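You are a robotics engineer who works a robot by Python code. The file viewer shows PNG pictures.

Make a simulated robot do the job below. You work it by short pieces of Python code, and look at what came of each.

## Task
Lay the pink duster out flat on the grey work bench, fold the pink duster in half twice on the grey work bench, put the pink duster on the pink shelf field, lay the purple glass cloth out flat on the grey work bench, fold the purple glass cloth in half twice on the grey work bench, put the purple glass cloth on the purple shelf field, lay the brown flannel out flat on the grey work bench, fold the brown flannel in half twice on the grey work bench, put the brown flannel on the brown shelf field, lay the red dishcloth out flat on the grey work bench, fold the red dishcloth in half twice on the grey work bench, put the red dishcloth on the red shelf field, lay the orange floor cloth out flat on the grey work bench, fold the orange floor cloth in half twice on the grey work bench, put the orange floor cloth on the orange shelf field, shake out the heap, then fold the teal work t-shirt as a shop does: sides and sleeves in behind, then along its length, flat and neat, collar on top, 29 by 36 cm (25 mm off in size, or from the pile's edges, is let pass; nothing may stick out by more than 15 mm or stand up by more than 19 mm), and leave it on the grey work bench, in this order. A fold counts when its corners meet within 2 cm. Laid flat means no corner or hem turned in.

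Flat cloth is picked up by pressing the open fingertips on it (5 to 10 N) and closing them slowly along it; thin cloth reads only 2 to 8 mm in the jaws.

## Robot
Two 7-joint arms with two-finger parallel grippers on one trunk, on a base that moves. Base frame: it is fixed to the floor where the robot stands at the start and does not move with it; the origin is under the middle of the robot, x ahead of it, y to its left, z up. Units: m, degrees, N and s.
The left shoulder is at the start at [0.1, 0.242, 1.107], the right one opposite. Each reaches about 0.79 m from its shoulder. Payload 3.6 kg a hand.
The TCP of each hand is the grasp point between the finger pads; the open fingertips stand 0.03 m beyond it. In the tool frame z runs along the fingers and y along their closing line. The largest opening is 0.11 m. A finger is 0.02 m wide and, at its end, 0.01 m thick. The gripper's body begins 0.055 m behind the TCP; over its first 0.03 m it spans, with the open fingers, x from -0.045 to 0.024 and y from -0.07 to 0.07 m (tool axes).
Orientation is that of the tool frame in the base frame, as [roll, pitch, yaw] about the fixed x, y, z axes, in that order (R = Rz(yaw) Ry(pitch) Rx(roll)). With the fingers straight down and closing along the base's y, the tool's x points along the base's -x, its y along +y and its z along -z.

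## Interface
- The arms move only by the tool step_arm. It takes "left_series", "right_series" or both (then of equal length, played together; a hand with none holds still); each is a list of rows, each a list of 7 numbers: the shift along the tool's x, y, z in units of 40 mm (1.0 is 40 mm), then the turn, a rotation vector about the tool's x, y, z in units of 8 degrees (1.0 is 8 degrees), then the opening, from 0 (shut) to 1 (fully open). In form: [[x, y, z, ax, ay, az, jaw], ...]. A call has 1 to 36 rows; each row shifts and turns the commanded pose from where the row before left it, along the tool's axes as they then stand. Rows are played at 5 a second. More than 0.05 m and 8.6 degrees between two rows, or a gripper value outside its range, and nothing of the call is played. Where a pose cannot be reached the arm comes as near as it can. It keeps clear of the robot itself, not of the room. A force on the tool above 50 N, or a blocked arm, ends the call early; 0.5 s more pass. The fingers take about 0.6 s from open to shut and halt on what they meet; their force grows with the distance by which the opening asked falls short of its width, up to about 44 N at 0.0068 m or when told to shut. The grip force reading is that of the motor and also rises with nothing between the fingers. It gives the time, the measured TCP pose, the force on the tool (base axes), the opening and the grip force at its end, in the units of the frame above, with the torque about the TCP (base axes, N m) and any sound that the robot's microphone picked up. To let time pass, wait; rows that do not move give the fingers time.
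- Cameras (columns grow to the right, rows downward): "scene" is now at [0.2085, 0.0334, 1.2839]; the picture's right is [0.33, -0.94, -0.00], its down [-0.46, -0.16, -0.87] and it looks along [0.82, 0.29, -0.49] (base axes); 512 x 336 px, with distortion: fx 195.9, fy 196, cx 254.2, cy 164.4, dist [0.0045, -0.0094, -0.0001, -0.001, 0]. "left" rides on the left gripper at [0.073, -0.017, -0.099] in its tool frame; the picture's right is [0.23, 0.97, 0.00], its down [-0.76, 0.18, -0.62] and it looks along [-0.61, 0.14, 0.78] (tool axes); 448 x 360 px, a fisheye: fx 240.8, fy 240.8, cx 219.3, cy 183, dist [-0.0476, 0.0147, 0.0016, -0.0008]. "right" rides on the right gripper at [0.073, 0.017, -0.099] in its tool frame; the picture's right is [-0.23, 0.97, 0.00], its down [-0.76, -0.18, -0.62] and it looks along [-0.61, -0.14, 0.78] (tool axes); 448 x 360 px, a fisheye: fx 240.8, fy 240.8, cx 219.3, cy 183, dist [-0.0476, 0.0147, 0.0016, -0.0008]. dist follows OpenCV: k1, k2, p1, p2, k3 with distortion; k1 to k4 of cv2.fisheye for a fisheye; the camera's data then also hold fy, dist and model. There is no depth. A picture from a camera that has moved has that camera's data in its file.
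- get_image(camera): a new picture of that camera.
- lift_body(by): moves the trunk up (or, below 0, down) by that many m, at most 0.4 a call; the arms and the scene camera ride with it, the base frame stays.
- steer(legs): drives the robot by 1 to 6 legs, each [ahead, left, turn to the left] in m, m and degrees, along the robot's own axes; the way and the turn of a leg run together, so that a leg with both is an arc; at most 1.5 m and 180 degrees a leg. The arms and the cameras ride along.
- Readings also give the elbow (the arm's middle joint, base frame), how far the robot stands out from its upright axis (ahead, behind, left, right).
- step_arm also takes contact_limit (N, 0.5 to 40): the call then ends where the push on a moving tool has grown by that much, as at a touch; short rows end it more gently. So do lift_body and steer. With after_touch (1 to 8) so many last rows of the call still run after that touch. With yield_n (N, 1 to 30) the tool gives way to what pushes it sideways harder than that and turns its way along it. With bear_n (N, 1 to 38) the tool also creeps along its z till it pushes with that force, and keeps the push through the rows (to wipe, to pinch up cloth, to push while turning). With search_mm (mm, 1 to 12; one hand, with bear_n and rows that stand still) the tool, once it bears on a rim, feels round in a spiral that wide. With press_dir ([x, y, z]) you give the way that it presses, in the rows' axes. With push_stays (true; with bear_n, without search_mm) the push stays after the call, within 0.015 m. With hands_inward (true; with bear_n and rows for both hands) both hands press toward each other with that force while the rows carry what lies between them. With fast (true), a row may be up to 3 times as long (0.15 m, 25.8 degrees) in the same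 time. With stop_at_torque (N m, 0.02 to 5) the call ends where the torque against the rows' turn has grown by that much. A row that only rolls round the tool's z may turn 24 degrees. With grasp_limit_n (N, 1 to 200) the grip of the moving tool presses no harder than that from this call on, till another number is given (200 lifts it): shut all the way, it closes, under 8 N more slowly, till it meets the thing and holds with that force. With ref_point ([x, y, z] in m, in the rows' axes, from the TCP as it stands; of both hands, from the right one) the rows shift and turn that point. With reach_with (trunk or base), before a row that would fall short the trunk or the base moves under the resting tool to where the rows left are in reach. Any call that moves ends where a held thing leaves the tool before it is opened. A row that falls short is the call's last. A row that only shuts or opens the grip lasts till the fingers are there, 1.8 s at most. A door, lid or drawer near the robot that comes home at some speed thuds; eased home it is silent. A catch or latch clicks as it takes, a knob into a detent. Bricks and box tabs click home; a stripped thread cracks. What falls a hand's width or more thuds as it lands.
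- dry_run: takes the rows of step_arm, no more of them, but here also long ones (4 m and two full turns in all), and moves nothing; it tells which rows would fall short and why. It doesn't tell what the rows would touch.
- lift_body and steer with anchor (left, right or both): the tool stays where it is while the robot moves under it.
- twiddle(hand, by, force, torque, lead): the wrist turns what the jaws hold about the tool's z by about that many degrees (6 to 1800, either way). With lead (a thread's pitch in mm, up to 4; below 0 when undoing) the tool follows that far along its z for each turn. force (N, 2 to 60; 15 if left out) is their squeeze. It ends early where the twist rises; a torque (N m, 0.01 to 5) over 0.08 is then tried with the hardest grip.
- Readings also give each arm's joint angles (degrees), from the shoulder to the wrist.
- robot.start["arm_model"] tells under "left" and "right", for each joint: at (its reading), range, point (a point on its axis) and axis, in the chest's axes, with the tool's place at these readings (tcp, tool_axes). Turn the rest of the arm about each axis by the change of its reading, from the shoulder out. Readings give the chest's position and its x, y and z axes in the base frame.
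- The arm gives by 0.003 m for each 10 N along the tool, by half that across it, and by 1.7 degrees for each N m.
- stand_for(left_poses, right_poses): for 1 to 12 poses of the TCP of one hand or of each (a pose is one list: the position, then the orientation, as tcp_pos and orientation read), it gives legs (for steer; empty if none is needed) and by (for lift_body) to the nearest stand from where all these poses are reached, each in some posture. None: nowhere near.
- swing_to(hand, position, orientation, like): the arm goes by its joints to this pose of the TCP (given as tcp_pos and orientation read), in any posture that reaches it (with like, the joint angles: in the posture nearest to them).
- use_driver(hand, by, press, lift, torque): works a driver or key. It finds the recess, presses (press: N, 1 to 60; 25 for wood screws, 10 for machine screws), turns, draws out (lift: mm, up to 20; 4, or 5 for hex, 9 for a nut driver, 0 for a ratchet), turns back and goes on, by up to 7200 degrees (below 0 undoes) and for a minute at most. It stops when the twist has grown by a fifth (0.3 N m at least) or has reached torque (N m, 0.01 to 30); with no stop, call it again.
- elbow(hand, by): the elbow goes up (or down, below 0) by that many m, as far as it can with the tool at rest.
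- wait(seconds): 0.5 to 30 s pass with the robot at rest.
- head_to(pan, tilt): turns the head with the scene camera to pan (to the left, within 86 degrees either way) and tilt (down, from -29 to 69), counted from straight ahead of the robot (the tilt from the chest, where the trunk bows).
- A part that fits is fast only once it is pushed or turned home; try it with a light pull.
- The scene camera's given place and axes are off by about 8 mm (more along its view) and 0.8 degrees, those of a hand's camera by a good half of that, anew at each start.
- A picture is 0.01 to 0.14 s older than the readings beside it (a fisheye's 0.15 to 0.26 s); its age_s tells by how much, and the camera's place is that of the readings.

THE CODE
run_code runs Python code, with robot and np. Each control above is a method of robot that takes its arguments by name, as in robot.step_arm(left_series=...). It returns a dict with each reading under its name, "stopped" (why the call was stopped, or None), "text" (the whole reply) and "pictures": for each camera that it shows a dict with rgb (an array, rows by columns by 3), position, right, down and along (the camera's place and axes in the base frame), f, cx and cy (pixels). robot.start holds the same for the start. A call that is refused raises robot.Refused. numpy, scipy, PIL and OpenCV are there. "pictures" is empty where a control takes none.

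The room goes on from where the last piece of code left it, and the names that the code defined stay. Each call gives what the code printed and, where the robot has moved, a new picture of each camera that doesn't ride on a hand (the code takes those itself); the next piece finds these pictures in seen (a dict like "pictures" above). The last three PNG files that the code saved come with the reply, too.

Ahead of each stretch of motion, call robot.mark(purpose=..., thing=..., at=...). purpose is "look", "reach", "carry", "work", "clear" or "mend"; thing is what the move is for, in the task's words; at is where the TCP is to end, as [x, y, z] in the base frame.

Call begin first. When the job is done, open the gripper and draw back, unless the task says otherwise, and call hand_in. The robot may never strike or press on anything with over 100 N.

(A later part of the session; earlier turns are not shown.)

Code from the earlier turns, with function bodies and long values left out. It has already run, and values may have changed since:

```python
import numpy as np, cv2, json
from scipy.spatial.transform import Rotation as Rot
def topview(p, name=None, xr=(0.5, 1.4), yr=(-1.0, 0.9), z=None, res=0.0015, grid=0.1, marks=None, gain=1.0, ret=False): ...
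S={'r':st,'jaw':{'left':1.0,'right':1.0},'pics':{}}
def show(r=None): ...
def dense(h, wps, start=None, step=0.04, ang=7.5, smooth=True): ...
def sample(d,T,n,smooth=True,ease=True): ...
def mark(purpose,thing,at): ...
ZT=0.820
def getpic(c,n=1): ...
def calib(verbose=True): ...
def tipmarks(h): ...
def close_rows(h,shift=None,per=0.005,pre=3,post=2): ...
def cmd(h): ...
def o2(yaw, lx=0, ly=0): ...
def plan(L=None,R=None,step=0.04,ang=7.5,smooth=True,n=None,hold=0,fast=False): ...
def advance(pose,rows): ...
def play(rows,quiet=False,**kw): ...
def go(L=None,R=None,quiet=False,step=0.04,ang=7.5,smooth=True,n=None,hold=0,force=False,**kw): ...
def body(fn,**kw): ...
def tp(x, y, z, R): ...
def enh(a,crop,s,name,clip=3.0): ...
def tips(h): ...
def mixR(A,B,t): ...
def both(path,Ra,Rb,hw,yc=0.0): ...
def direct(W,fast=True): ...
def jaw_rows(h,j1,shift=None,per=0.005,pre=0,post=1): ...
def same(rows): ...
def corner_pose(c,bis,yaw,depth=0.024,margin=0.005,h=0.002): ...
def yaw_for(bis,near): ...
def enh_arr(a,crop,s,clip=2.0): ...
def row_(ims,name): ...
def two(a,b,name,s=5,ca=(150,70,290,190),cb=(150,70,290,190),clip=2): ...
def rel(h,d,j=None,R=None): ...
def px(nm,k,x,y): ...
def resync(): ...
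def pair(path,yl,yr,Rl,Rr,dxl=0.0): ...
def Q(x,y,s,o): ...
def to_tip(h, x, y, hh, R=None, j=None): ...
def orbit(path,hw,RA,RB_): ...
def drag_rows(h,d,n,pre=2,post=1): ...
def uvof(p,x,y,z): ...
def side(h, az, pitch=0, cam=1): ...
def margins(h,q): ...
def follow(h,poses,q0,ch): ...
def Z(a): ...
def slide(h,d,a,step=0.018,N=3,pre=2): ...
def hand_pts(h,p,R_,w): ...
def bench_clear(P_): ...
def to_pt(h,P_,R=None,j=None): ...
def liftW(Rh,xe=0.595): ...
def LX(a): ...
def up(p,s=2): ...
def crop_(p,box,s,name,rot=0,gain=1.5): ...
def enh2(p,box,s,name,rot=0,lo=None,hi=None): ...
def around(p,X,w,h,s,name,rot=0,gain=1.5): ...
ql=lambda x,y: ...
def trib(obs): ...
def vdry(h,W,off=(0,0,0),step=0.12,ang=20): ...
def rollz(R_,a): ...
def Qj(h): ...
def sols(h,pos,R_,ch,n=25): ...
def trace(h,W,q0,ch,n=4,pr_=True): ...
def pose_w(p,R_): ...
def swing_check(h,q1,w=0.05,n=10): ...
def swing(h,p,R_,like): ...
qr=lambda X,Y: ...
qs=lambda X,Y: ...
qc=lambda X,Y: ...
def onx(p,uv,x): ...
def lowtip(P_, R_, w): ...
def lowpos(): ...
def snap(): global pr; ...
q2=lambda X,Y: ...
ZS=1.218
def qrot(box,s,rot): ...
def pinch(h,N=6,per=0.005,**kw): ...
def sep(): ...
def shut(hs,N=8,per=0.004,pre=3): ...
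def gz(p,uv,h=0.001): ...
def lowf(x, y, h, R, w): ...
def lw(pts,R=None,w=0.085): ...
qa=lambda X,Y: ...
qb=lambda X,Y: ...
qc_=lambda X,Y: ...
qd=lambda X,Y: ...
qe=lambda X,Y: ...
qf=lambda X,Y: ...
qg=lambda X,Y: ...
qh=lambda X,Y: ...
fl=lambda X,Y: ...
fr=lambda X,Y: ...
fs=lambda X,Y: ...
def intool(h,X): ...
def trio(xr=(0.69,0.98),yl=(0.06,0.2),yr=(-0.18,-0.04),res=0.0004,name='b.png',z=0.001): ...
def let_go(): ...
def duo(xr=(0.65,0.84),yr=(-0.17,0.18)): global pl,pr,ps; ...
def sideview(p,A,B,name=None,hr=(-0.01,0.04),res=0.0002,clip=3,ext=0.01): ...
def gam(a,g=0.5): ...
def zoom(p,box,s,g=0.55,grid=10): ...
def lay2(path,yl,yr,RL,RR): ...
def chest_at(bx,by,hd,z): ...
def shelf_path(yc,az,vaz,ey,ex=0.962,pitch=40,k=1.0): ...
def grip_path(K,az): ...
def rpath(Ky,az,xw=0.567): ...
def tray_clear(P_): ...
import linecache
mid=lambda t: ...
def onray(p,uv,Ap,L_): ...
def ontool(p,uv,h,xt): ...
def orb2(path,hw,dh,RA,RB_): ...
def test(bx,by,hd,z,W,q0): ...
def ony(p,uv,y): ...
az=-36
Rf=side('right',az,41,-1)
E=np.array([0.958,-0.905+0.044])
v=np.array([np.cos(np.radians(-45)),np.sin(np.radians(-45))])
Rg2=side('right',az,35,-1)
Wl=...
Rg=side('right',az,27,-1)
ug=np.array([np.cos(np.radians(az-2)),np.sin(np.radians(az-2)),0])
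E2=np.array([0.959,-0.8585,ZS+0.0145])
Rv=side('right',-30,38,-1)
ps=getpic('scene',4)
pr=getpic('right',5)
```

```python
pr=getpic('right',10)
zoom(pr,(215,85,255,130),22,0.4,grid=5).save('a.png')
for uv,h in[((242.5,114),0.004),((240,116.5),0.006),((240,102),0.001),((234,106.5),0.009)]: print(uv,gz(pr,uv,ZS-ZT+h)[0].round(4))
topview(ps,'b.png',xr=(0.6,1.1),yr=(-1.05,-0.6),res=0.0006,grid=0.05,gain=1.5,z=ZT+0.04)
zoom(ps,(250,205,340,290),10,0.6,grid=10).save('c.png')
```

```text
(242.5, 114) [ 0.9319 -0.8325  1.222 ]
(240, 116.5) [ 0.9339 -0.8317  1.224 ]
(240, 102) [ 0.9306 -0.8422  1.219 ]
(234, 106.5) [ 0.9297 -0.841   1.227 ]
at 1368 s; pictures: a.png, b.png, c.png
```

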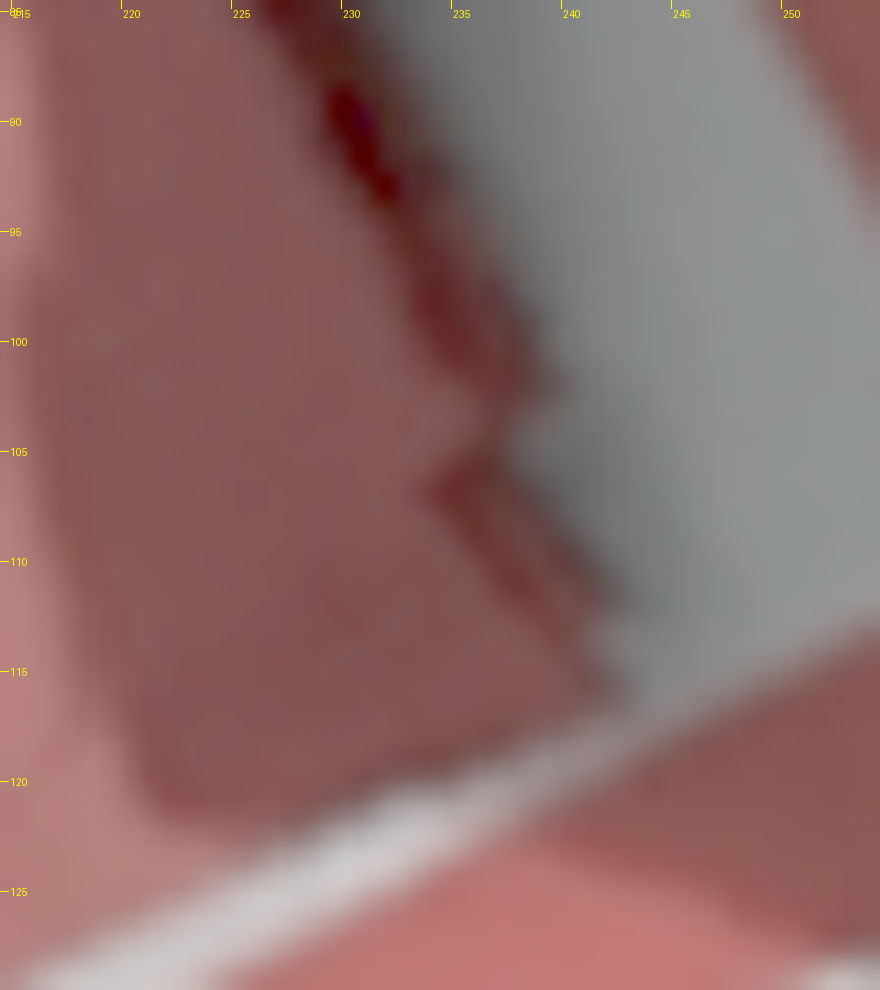

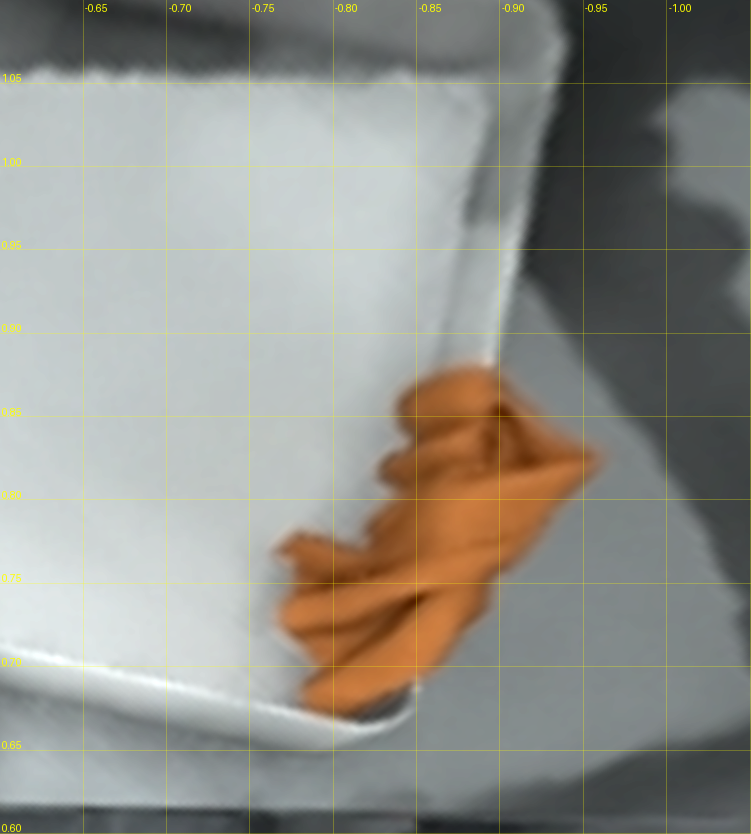

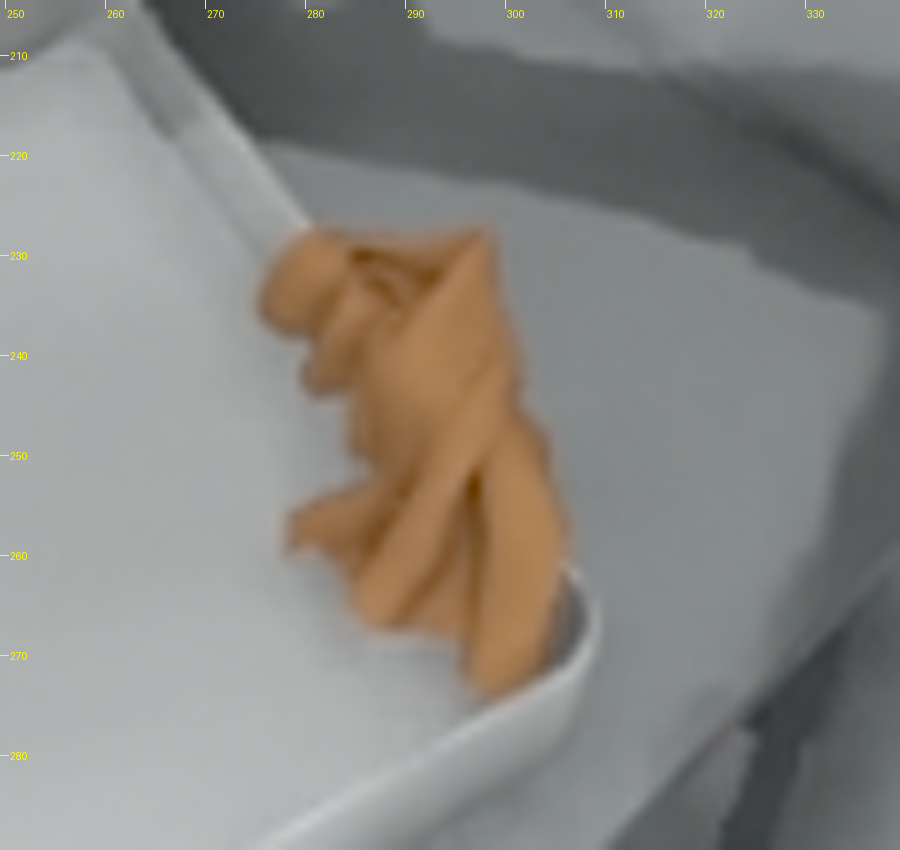

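```python
psO0=ps
mark('reach','orange floor cloth',(0.76,-0.82,0.98))
R1=mixR(Rv,o2(0),0.5)
W=[(tp(0.83,-0.80,1.265,R1),R1,0.3),(tp(0.765,-0.80,1.21,o2(0,4)),o2(0,4),0.5),(tp(0.745,-0.815,1.165,o2(-5,4)),o2(-5,4),0.7)]
go(R=W,step=0.04,quiet=True)
body('lift_body',by=-0.20); body('head_to',pan=-45,tilt=45); show()
ps=getpic('scene',4); pr=getpic('right',4)
zoom(pr,(60,0,400,260),3.5,0.6,grid=20).save('a.png'); zoom(ps,(200,110,380,260),6,0.6,grid=10).save('b.png')
```

```text
t 1374.9 stopped: None
  left [ 0.7419 -0.067   0.9737] [-142.    10.1   -0.2] F [-0.2 -0.4 -0.7] w 0.0332 g 0.0 q [71, 58, -78, 116, -129, 106, 59]
  right [ 0.7434 -0.8154  0.996 ] [-4.7  3.9  0.4] F [ 0.3  0.1 -0.3] w 0.0771 g 0.0 q [30, 97, -43, 110, 111, -80, 47]
  base [ 0.377 -0.33 ] 2.5 chest [ 0.407 -0.326  1.254] bow 5.4 trunk [-0.366, 0.397]
at 1375 s; pictures: scene, a.png, b.png
```

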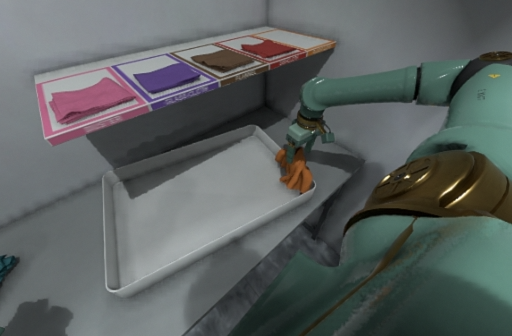

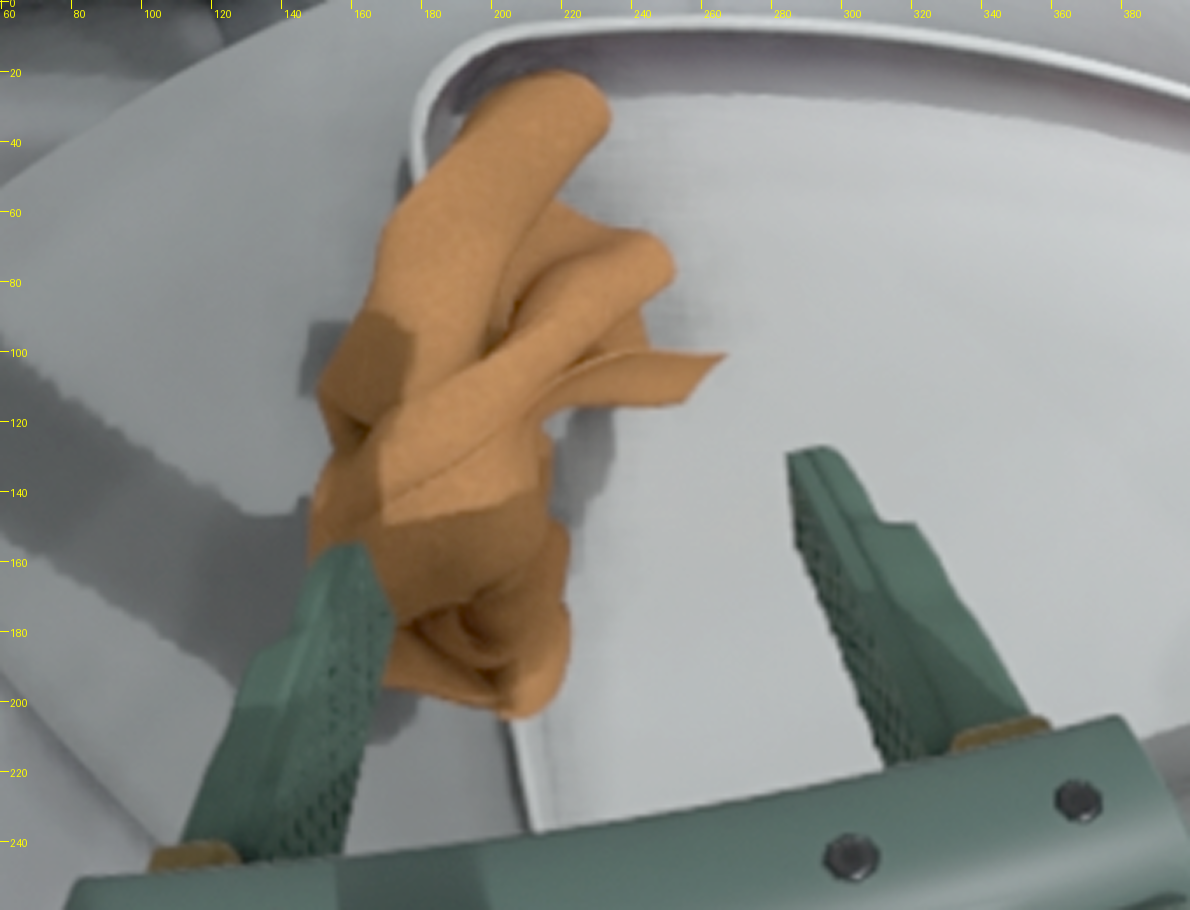

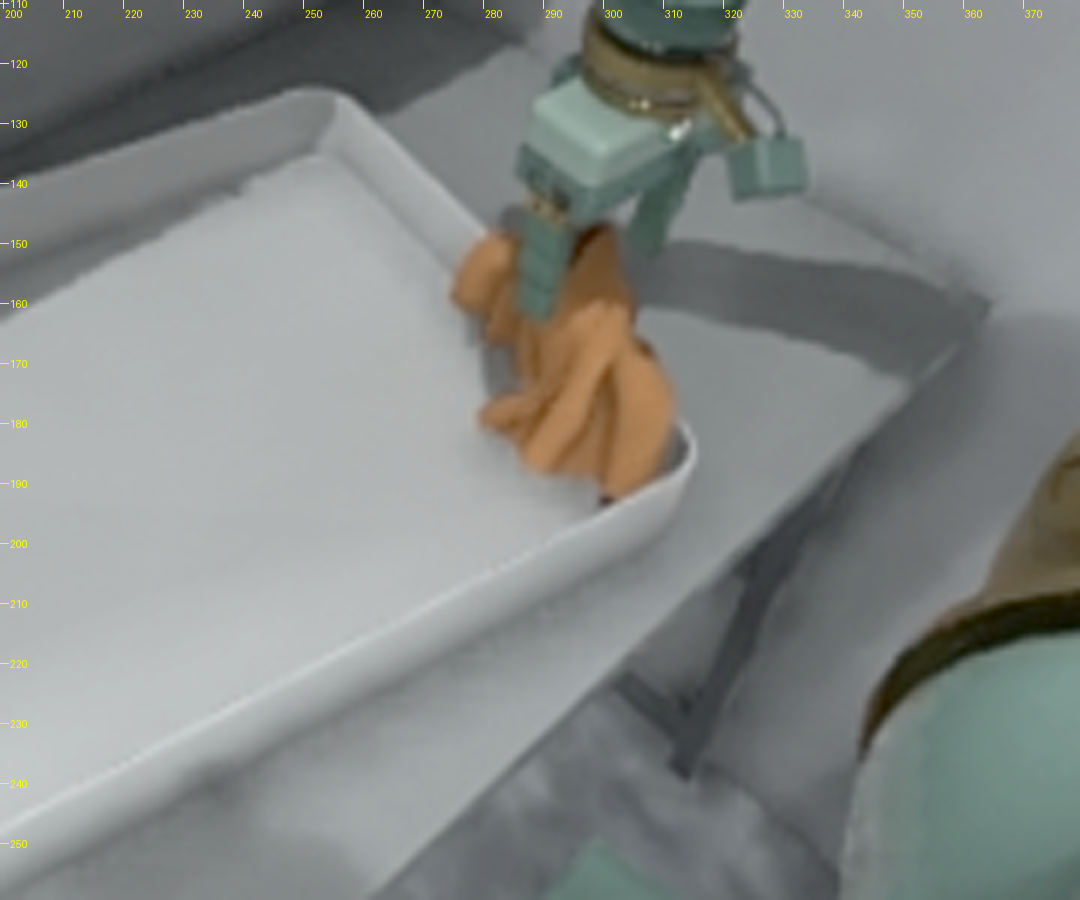

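```python
print(trib([(pr,(267,101)),(ps,(279,179.5)),(psO0,(278,258.5))]))
print(trib([(pr,(267,101)),(ps,(279,179.5))]))
print(trib([(pr,(254.5,114.5)),(ps,(280,177))]))
print(trib([(pr,(254.5,114.5)),(psO0,(279,255.5))]))
print(trib([(pr,(252,76)),(ps,(288,187.5))]))
zoom(pr,(200,55,285,135),13,0.6,grid=10).save('a.png'); zoom(ps,(268,160,312,196),22,0.6,grid=5).save('b.png')
```

```text
(array([ 0.7747, -0.7708,  0.8538]), array([3.9, 0.8, 0.5]))
(array([ 0.7742, -0.7704,  0.8531]), array([3.3, 1. ]))
(array([ 0.7866, -0.7875,  0.8467]), array([0.6, 0.2]))
(array([ 0.7851, -0.7876,  0.8486]), array([0.3, 0.1]))
(array([ 0.7411, -0.7786,  0.8365]), array([2.5, 0.8]))
at 1375 s; pictures: a.png, b.png
```

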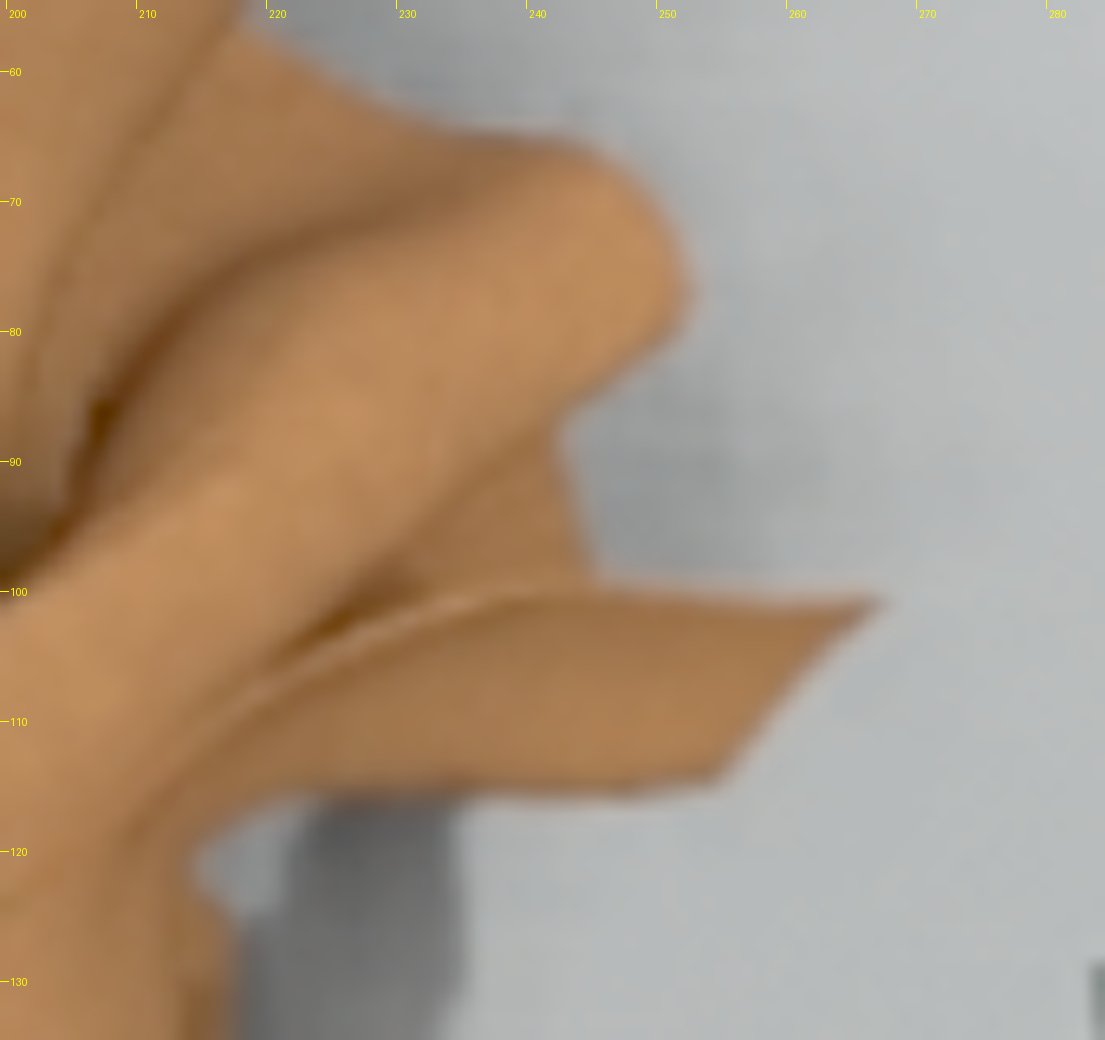

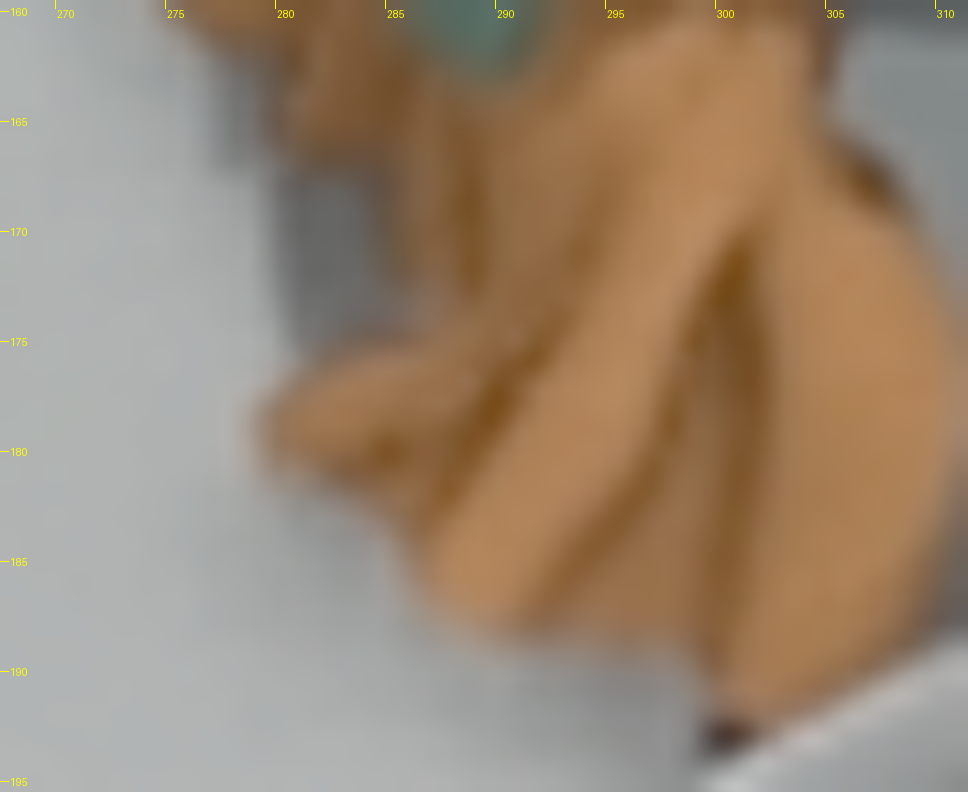

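```python
K=np.array([0.7735,-0.771,0.853])
Rg=side('right',-82,42,-1); Rg=Rot.from_rotvec(np.radians(20)*Rg[:,2]).as_matrix()@Rg
if (-Rg[:,1])[0]*np.sign((-Rg[:,1])[2])<0: Rg=side('right',-82,42,-1); Rg=Rot.from_rotvec(np.radians(-20)*Rg[:,2]).as_matrix()@Rg
print(Rg.round(2))
j=0.038/0.11; ah=np.array([np.cos(np.radians(-82)),np.sin(np.radians(-82)),0])
Gf=K+0.019*ah+[0,0,-0.002]
P0=Gf-0.05*ah+[0,0,0.012]
R1=mixR(cmd('right')[1],Rg,0.55)
W=[(tp(0.755,-0.765,0.925,R1),R1,0.5),(tp(*P0,Rg),Rg,j)]
D=dense('right',W+[(tp(*Gf,Rg),Rg,j)],start=cmd('right'),step=0.02,ang=5)
print([tray_clear(hand_pts('right',p,R_,jj*0.11)) for p,R_,jj in sample(D,D[0],10,False)])
print(vdry('right',W+[(tp(*Gf,Rg),Rg,j)]))
```

```text
[[-0.9  -0.43  0.1 ]
 [-0.36  0.58 -0.74]
 [ 0.25 -0.7  -0.67]]
[0.0698740496888891, 0.05829850402403991, 0.04554899976565108, 0.03147987735936808, 0.013072470558992078, -0.010668275083250411, -0.03138520573136394, -0.046239894919293034, -0.05183646362625838, -0.056793208548828966]
every row is in reach
at 1375 s; pictures: scene
```

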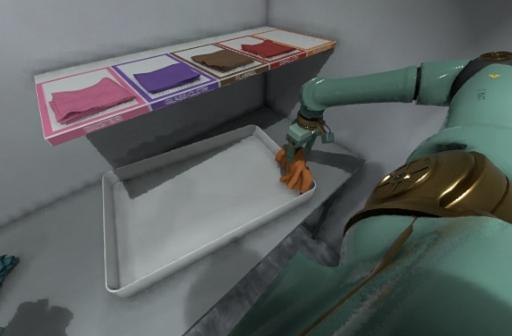

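```python
def wall_clear(P_):
    a=np.radians(-12.5); e1=np.array([np.cos(a),np.sin(a)])
    d1=(P_[:,:2]-np.array([0.783,-0.205]))@e1; dz=np.maximum(P_[:,2]-0.887,0)
    return round(float(np.hypot(np.maximum(np.abs(d1-0.005)-0.007,0),dz).min()),3), round(float(P_[:,2].min()-0.823),3)
print([wall_clear(hand_pts('right',p,R_,jj*0.11)) for p,R_,jj in sample(D,D[0],10,False)])
mark('reach','orange floor cloth',tp(*Gf,Rg))
go(R=W,step=0.03,hold=1)
pr0=pr; pr=getpic('right',4); ps=getpic('scene',4)
zoom(pr,(110,40,330,240),5,0.6,grid=10).save('a.png'); zoom(ps,(240,140,330,215),11,0.6,grid=10).save('b.png'); print(uvof(pr,*K),tips('right'))
```

```text
[(0.094, 0.132), (0.084, 0.12), (0.074, 0.108), (0.066, 0.093), (0.06, 0.075), (0.043, 0.051), (0.016, 0.031), (0.01, 0.016), (0.014, 0.01), (0.021, 0.005)]
t 1377.4 stopped: None
  left [ 0.7419 -0.0668  0.9735] [-142.    10.1   -0.2] F [-0.6 -0.7  0. ] w 0.0332 g 0.1 q [72, 58, -78, 117, -129, 106, 59]
  right [ 0.7661 -0.7165  0.8807] [ 21.5 -14.6 -46.5] F [1.  0.6 0.4] w 0.0381 g 0.0 q [36, 52, -62, 110, 81, -154, 87]
  base [ 0.377 -0.33 ] 2.5 chest [ 0.407 -0.326  1.252] bow 5.5 trunk [-0.366, 0.397]
[201.43243954 131.47466415] [ 0.76924948 -0.73864638  0.86071619]
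at 1377 s; pictures: scene, a.png, b.png
```

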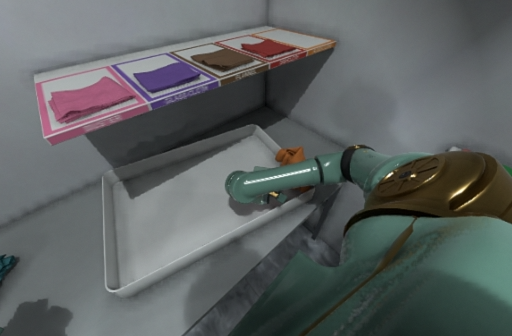

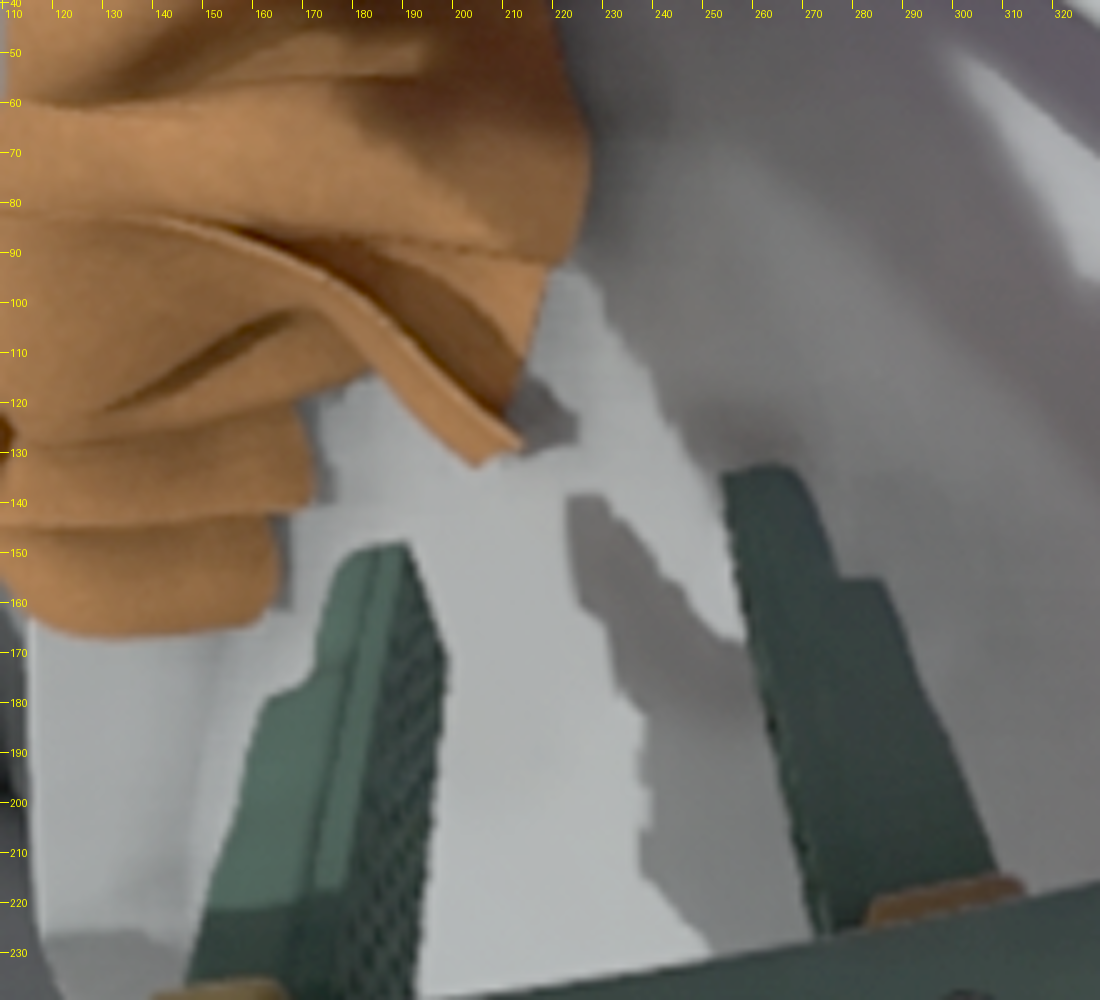

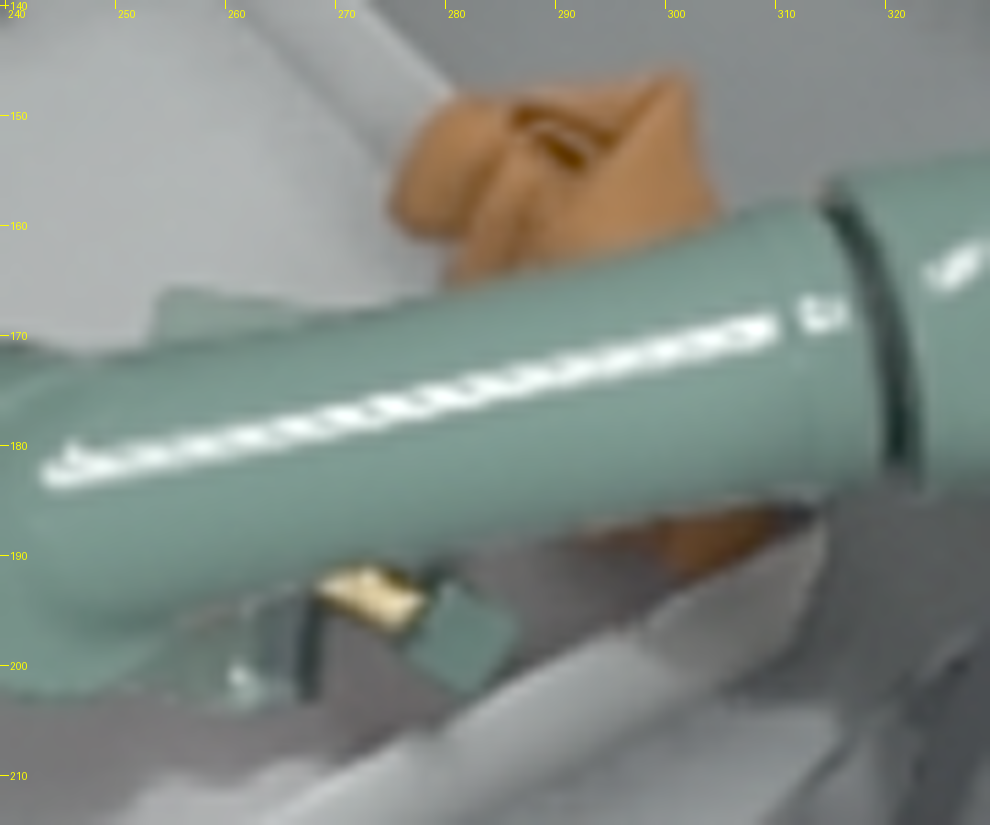

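```python
for n,a_,b_ in(('tip',(214,128.5),(267,101)),('fold',(204.5,133),(254.5,114.5)),('hem1',(188,105),(245,100)),('hem2',(172,93),(232,101.5)),('low',(219,93),(242,87)),('low2',(210,122),(245,99))):
    X,e=trib([(pr,a_),(pr0,b_)]); print(n,X,e,intool('right',X))
```

```text
tip [ 0.7744 -0.7701  0.8419] [1.4 1. ] [ 0.0018 -0.007   0.0363]
fold [ 0.7915 -0.7875  0.8336] [1.1 0.8] [-0.0095 -0.0184  0.0565]
hem1 [ 0.7631 -0.7933  0.8515] [0.4 0.3] [ 0.0226 -0.0223  0.0459]
hem2 [ 0.7575 -0.8066  0.8587] [0.7 0.5] [ 0.0342 -0.0326  0.0503]
low [ 0.7573 -0.7923  0.8225] [1.6 1.1] [0.0202 0.0011 0.0638]
low2 [ 0.7779 -0.7913  0.8259] [5.3 3.9] [ 0.0021 -0.0094  0.063 ]
at 1377 s; pictures: none, as the robot has not moved
```

```python
Tg=np.array([0.7812,-0.790,0.8475])
print(wall_clear(hand_pts('right',tp(*Tg,Rg),Rg,0.038)),wall_clear(hand_pts('right',tp(*(Tg-0.025*ah),Rg),Rg,0.038)))
go(R=[to_pt('right',Tg-0.028*ah+[0,0,0.001],Rg,j),to_pt('right',Tg,Rg,j)],step=0.012,hold=1)
pr1=getpic('right',2)
if abs(S['r']['right_force'][2])<4:
    play({'right':close_rows('right',shift=(-0.003,-0.001,0.002),per=0.006,pre=0,post=3)})
pr=getpic('right',3)
row_([zoom(pr1,(140,80,300,220),5,0.6,grid=20),zoom(pr,(140,80,300,220),5,0.6,grid=20)],'a.png')
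```

```text
(0.022, 0.002) (0.016, 0.002)
t 1378.9 stopped: None
  left [ 0.7419 -0.0668  0.9734] [-142.    10.1   -0.2] F [-0.4 -0.  -0.5] w 0.0332 g 0.2 q [72, 58, -78, 117, -129, 106, 59]
  right [ 0.7782 -0.7688  0.8701] [ 21.5 -14.6 -46.5] F [-0.3 -0.2 -0.5] w 0.0381 g 0.1 q [36, 58, -62, 104, 67, -133, 68]
  base [ 0.377 -0.33 ] 2.5 chest [ 0.407 -0.326  1.252] bow 5.5 trunk [-0.366, 0.397]
t 1381.6 stopped: None
  left [ 0.7419 -0.0669  0.9735] [-142.    10.1   -0.2] F [ 0.3  0.2 -0.1] w 0.0332 g 0.0 q [72, 58, -78, 117, -129, 106, 59]
  right [ 0.7738 -0.7723  0.8704] [ 21.4 -14.8 -46.3] F [ 0.4  0.2 -0.2] w 0.0018 g 43.8 q [35, 58, -62, 105, 68, -133, 69]
  base [ 0.377 -0.33 ] 2.5 chest [ 0.407 -0.326  1.252] bow 5.5 trunk [-0.366, 0.397]
at 1382 s; pictures: scene, a.png
```

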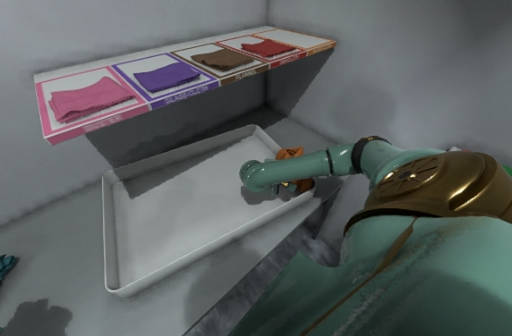

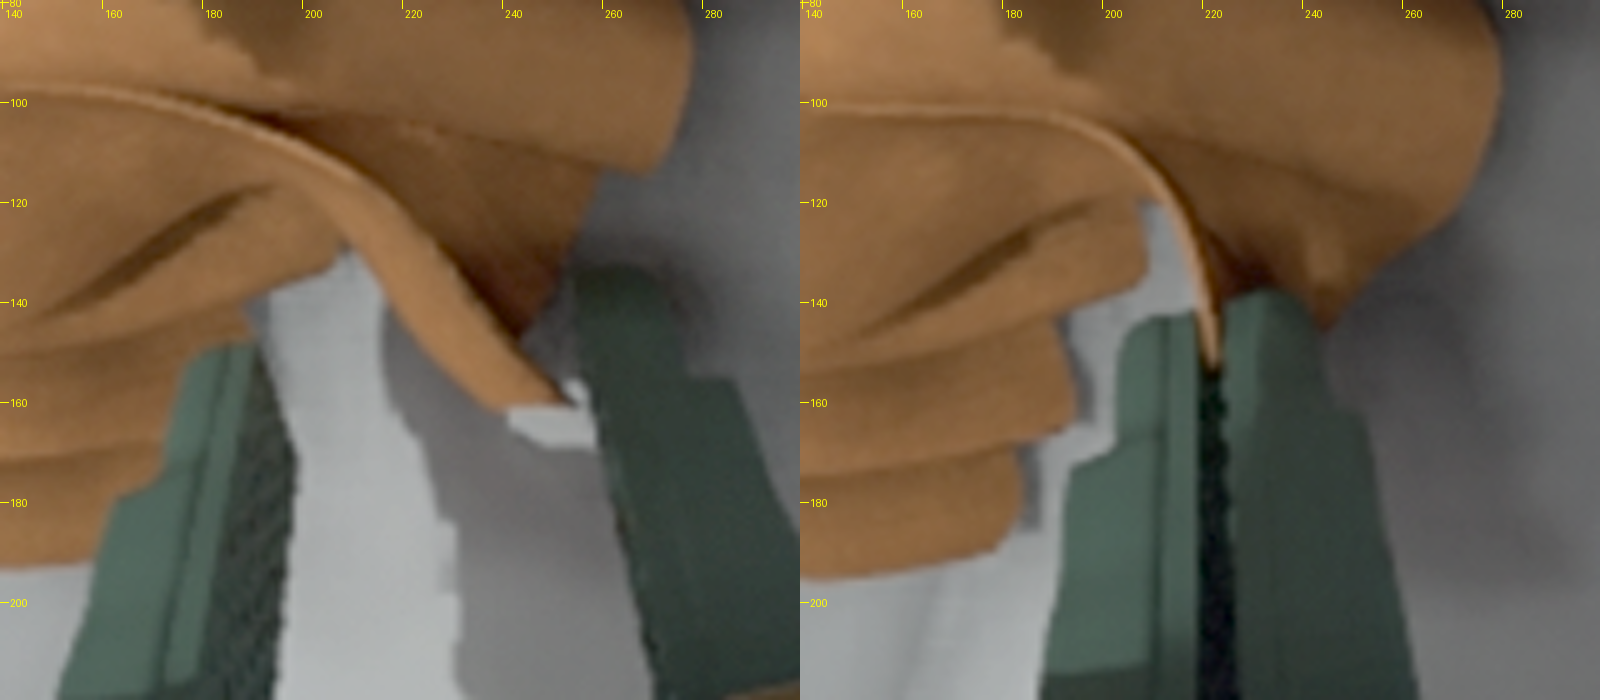

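```python
mark('carry','orange floor cloth',(0.74,-0.80,1.19))
Ra=mixR(Rg,o2(30),0.4); Rb=mixR(Rg,o2(30),0.8)
r=go(R=[(tp(0.778,-0.795,0.90,Ra),Ra,0),(tp(0.775,-0.82,0.98,Rb),Rb,0),(tp(0.765,-0.84,1.07,o2(40,3)),o2(40,3),0),(tp(0.755,-0.84,1.15,o2(55,4)),o2(55,4),0)],step=0.03,contact_limit=4)
ps=getpic('scene',3); pr=getpic('right',2)
zoom(ps,(220,40,380,220),6,0.6,grid=10).save('b.png'); zoom(pr,(110,0,350,200),4,0.6,grid=20).save('a.png')
```

```text
t 1394.9 stopped: None
  left [ 0.7419 -0.0669  0.9735] [-142.    10.1   -0.2] F [ 0.1 -0.2  0.4] w 0.0332 g 0.1 q [72, 58, -78, 117, -129, 106, 59]
  right [ 0.7533 -0.8415  1.1834] [54.8  2.4 -3.5] F [ 0.5 -0.3  0.6] w 0.0018 g 44.3 q [51, 91, -24, 101, 146, -136, 10]
  base [ 0.377 -0.33 ] 2.5 chest [ 0.407 -0.326  1.252] bow 5.5 trunk [-0.366, 0.397]
at 1396 s; pictures: scene, b.png, a.png
```

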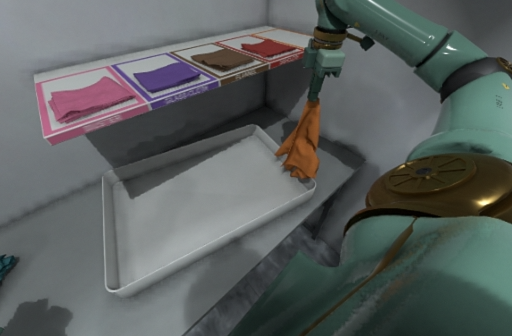

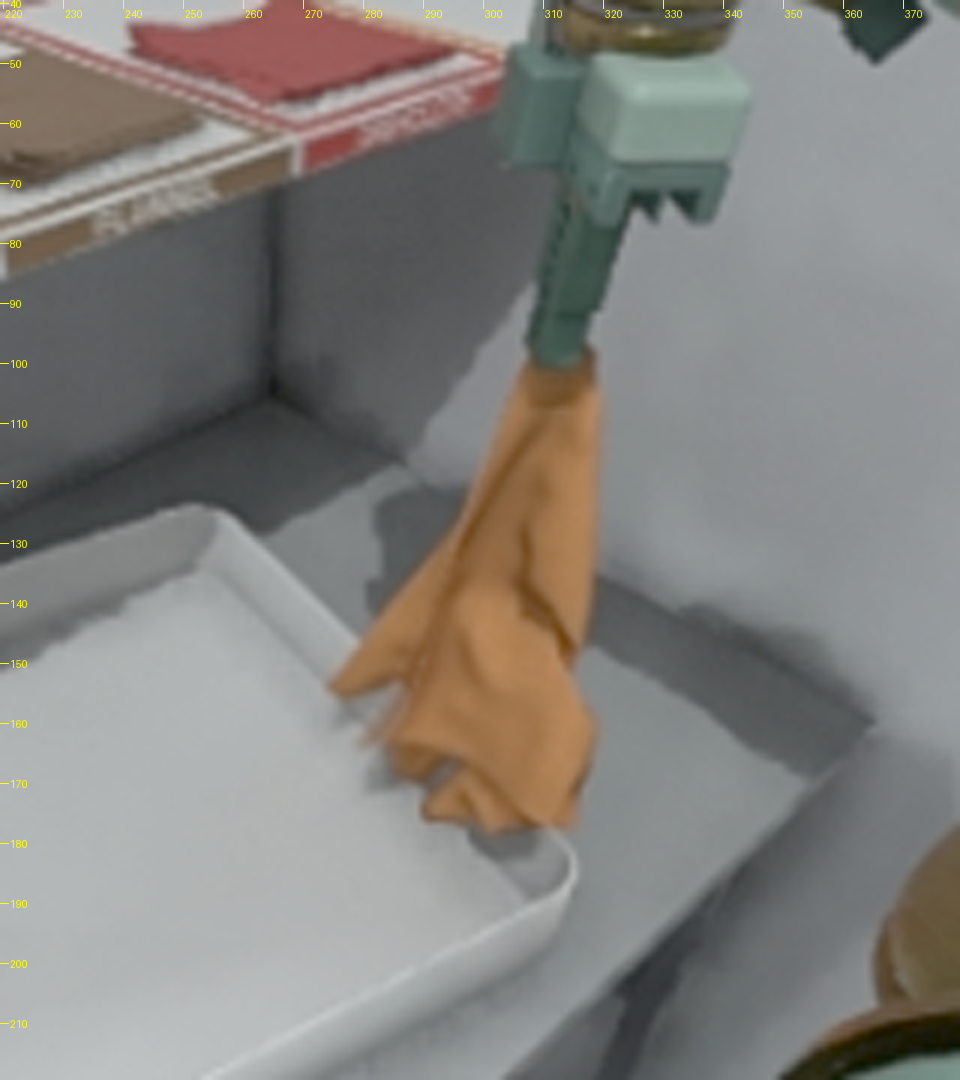

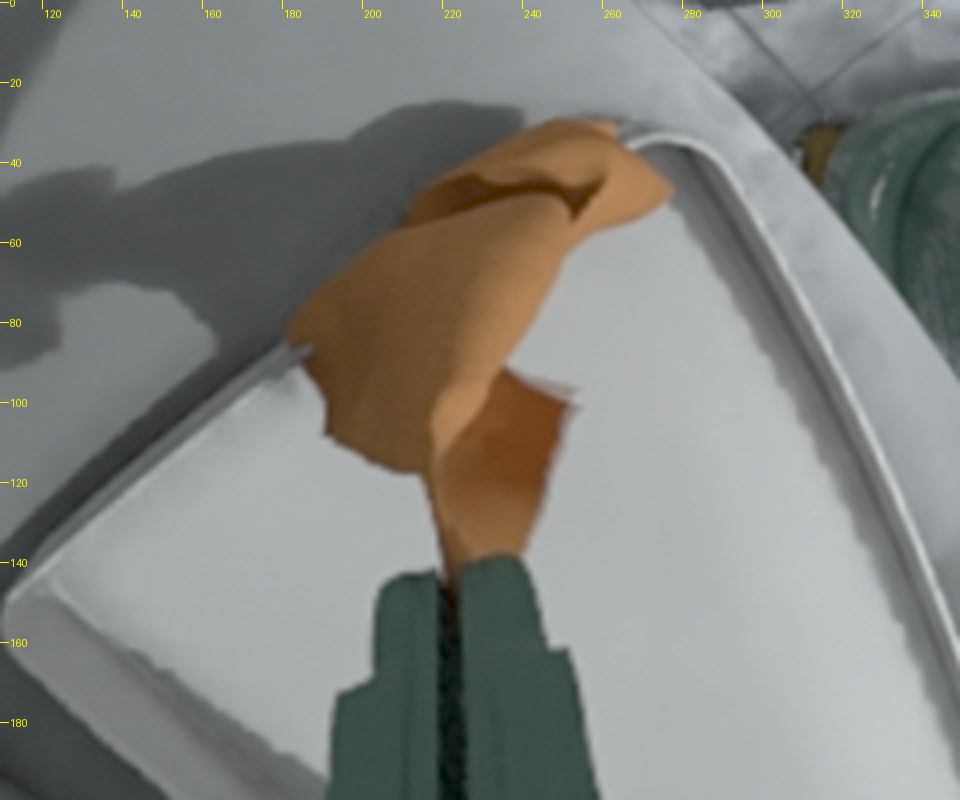

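```python
r=body('lift_body',by=0.15,contact_limit=4); show()
ps=getpic('scene',2); pr=getpic('right',2)
zoom(ps,(220,60,380,250),5.5,0.6,grid=10).save('b.png'); zoom(pr,(110,0,350,200),4,0.6,grid=20).save('a.png'); print(tips('right'))
```

```text
STOPPED the force on the tool changed by as much as was asked; the commanded pose is now the measured one
t 1404.1 stopped: the force on the tool changed by as much as was asked; the commanded pose is now the measured one
  left [ 0.7423 -0.0673  1.1026] [-142.    10.1   -0.3] F [ 0.2 -0.4 -0.4] w 0.0332 g 0.1 q [67, 55, -77, 111, -130, 108, 55]
  right [ 0.7525 -0.8394  1.3075] [54.8  2.3 -3.4] F [ 0.2 -0.3 -2.9] w 0.0018 g 43.8 q [55, 84, -29, 98, 146, -144, 16]
  base [ 0.377 -0.33 ] 2.5 chest [ 0.383 -0.328  1.382] bow 1.7 trunk [-0.494, 0.269]
[ 0.75467091 -0.83943131  1.27757693]
at 1405 s; pictures: scene, b.png, a.png
```

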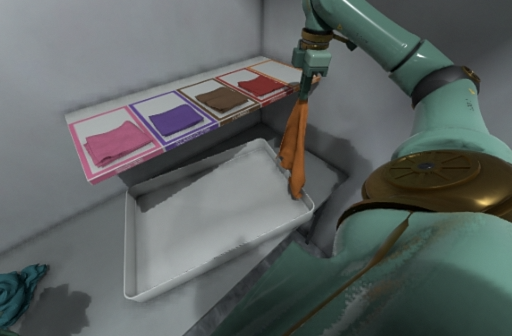

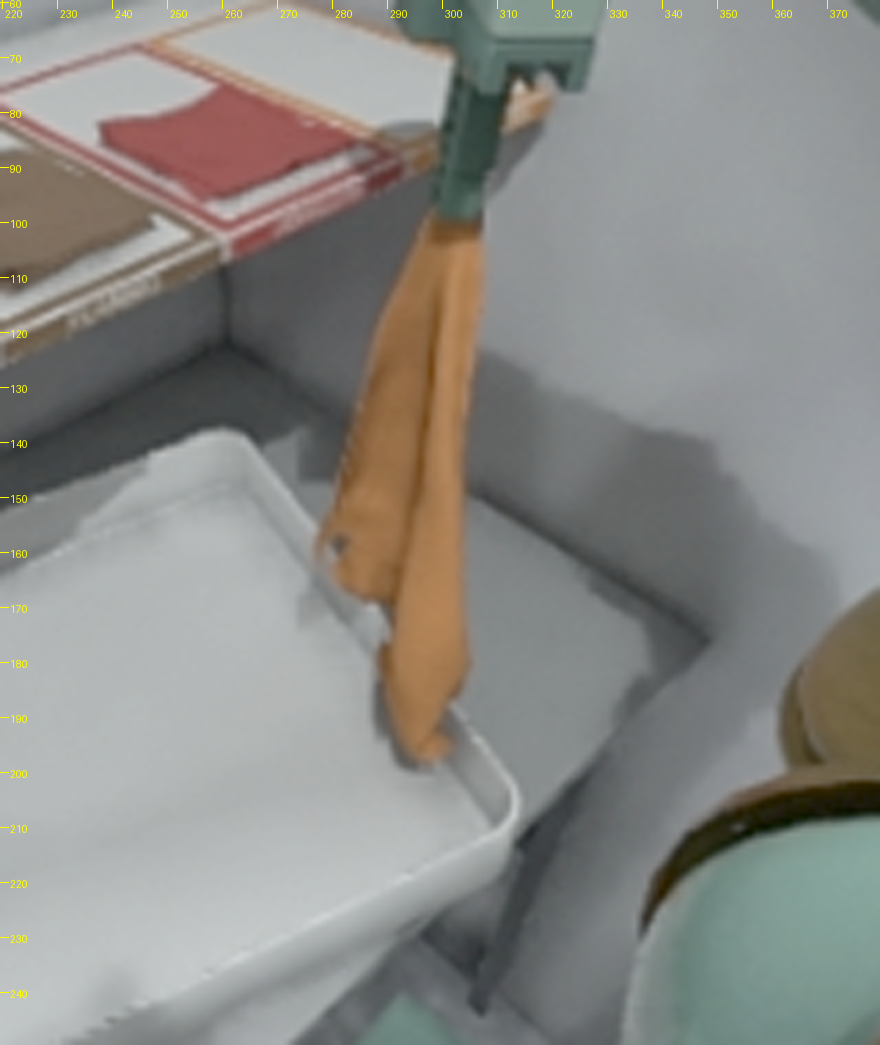

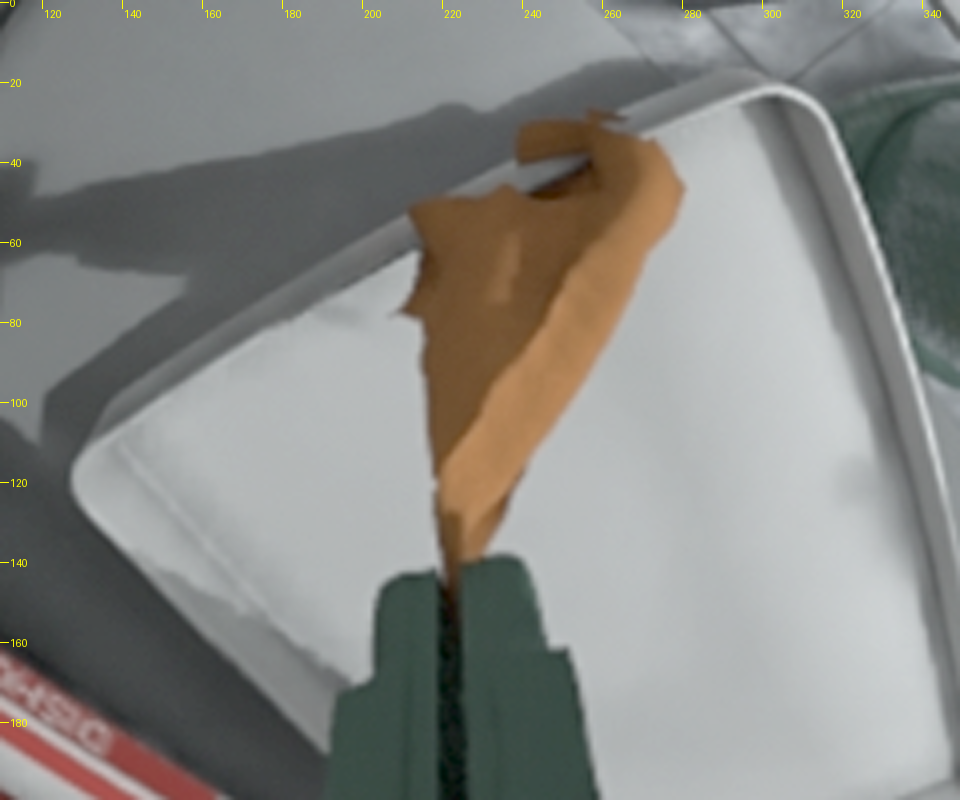

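```python
ps=getpic('scene',8); pr=getpic('right',8); pl=getpic('left',4)
zoom(pr,(200,10,300,90),11,0.5,grid=10).save('a.png'); zoom(ps,(270,145,320,215),15,0.55,grid=5).save('b.png'); zoom(pl,(0,0,448,360),2.2,0.6,grid=50).save('c.png')
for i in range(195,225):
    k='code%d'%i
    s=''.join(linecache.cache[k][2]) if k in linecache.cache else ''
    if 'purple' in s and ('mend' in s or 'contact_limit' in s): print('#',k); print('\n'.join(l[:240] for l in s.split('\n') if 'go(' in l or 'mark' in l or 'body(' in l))
```

```text
at 1405 s; pictures: a.png, b.png, c.png
```

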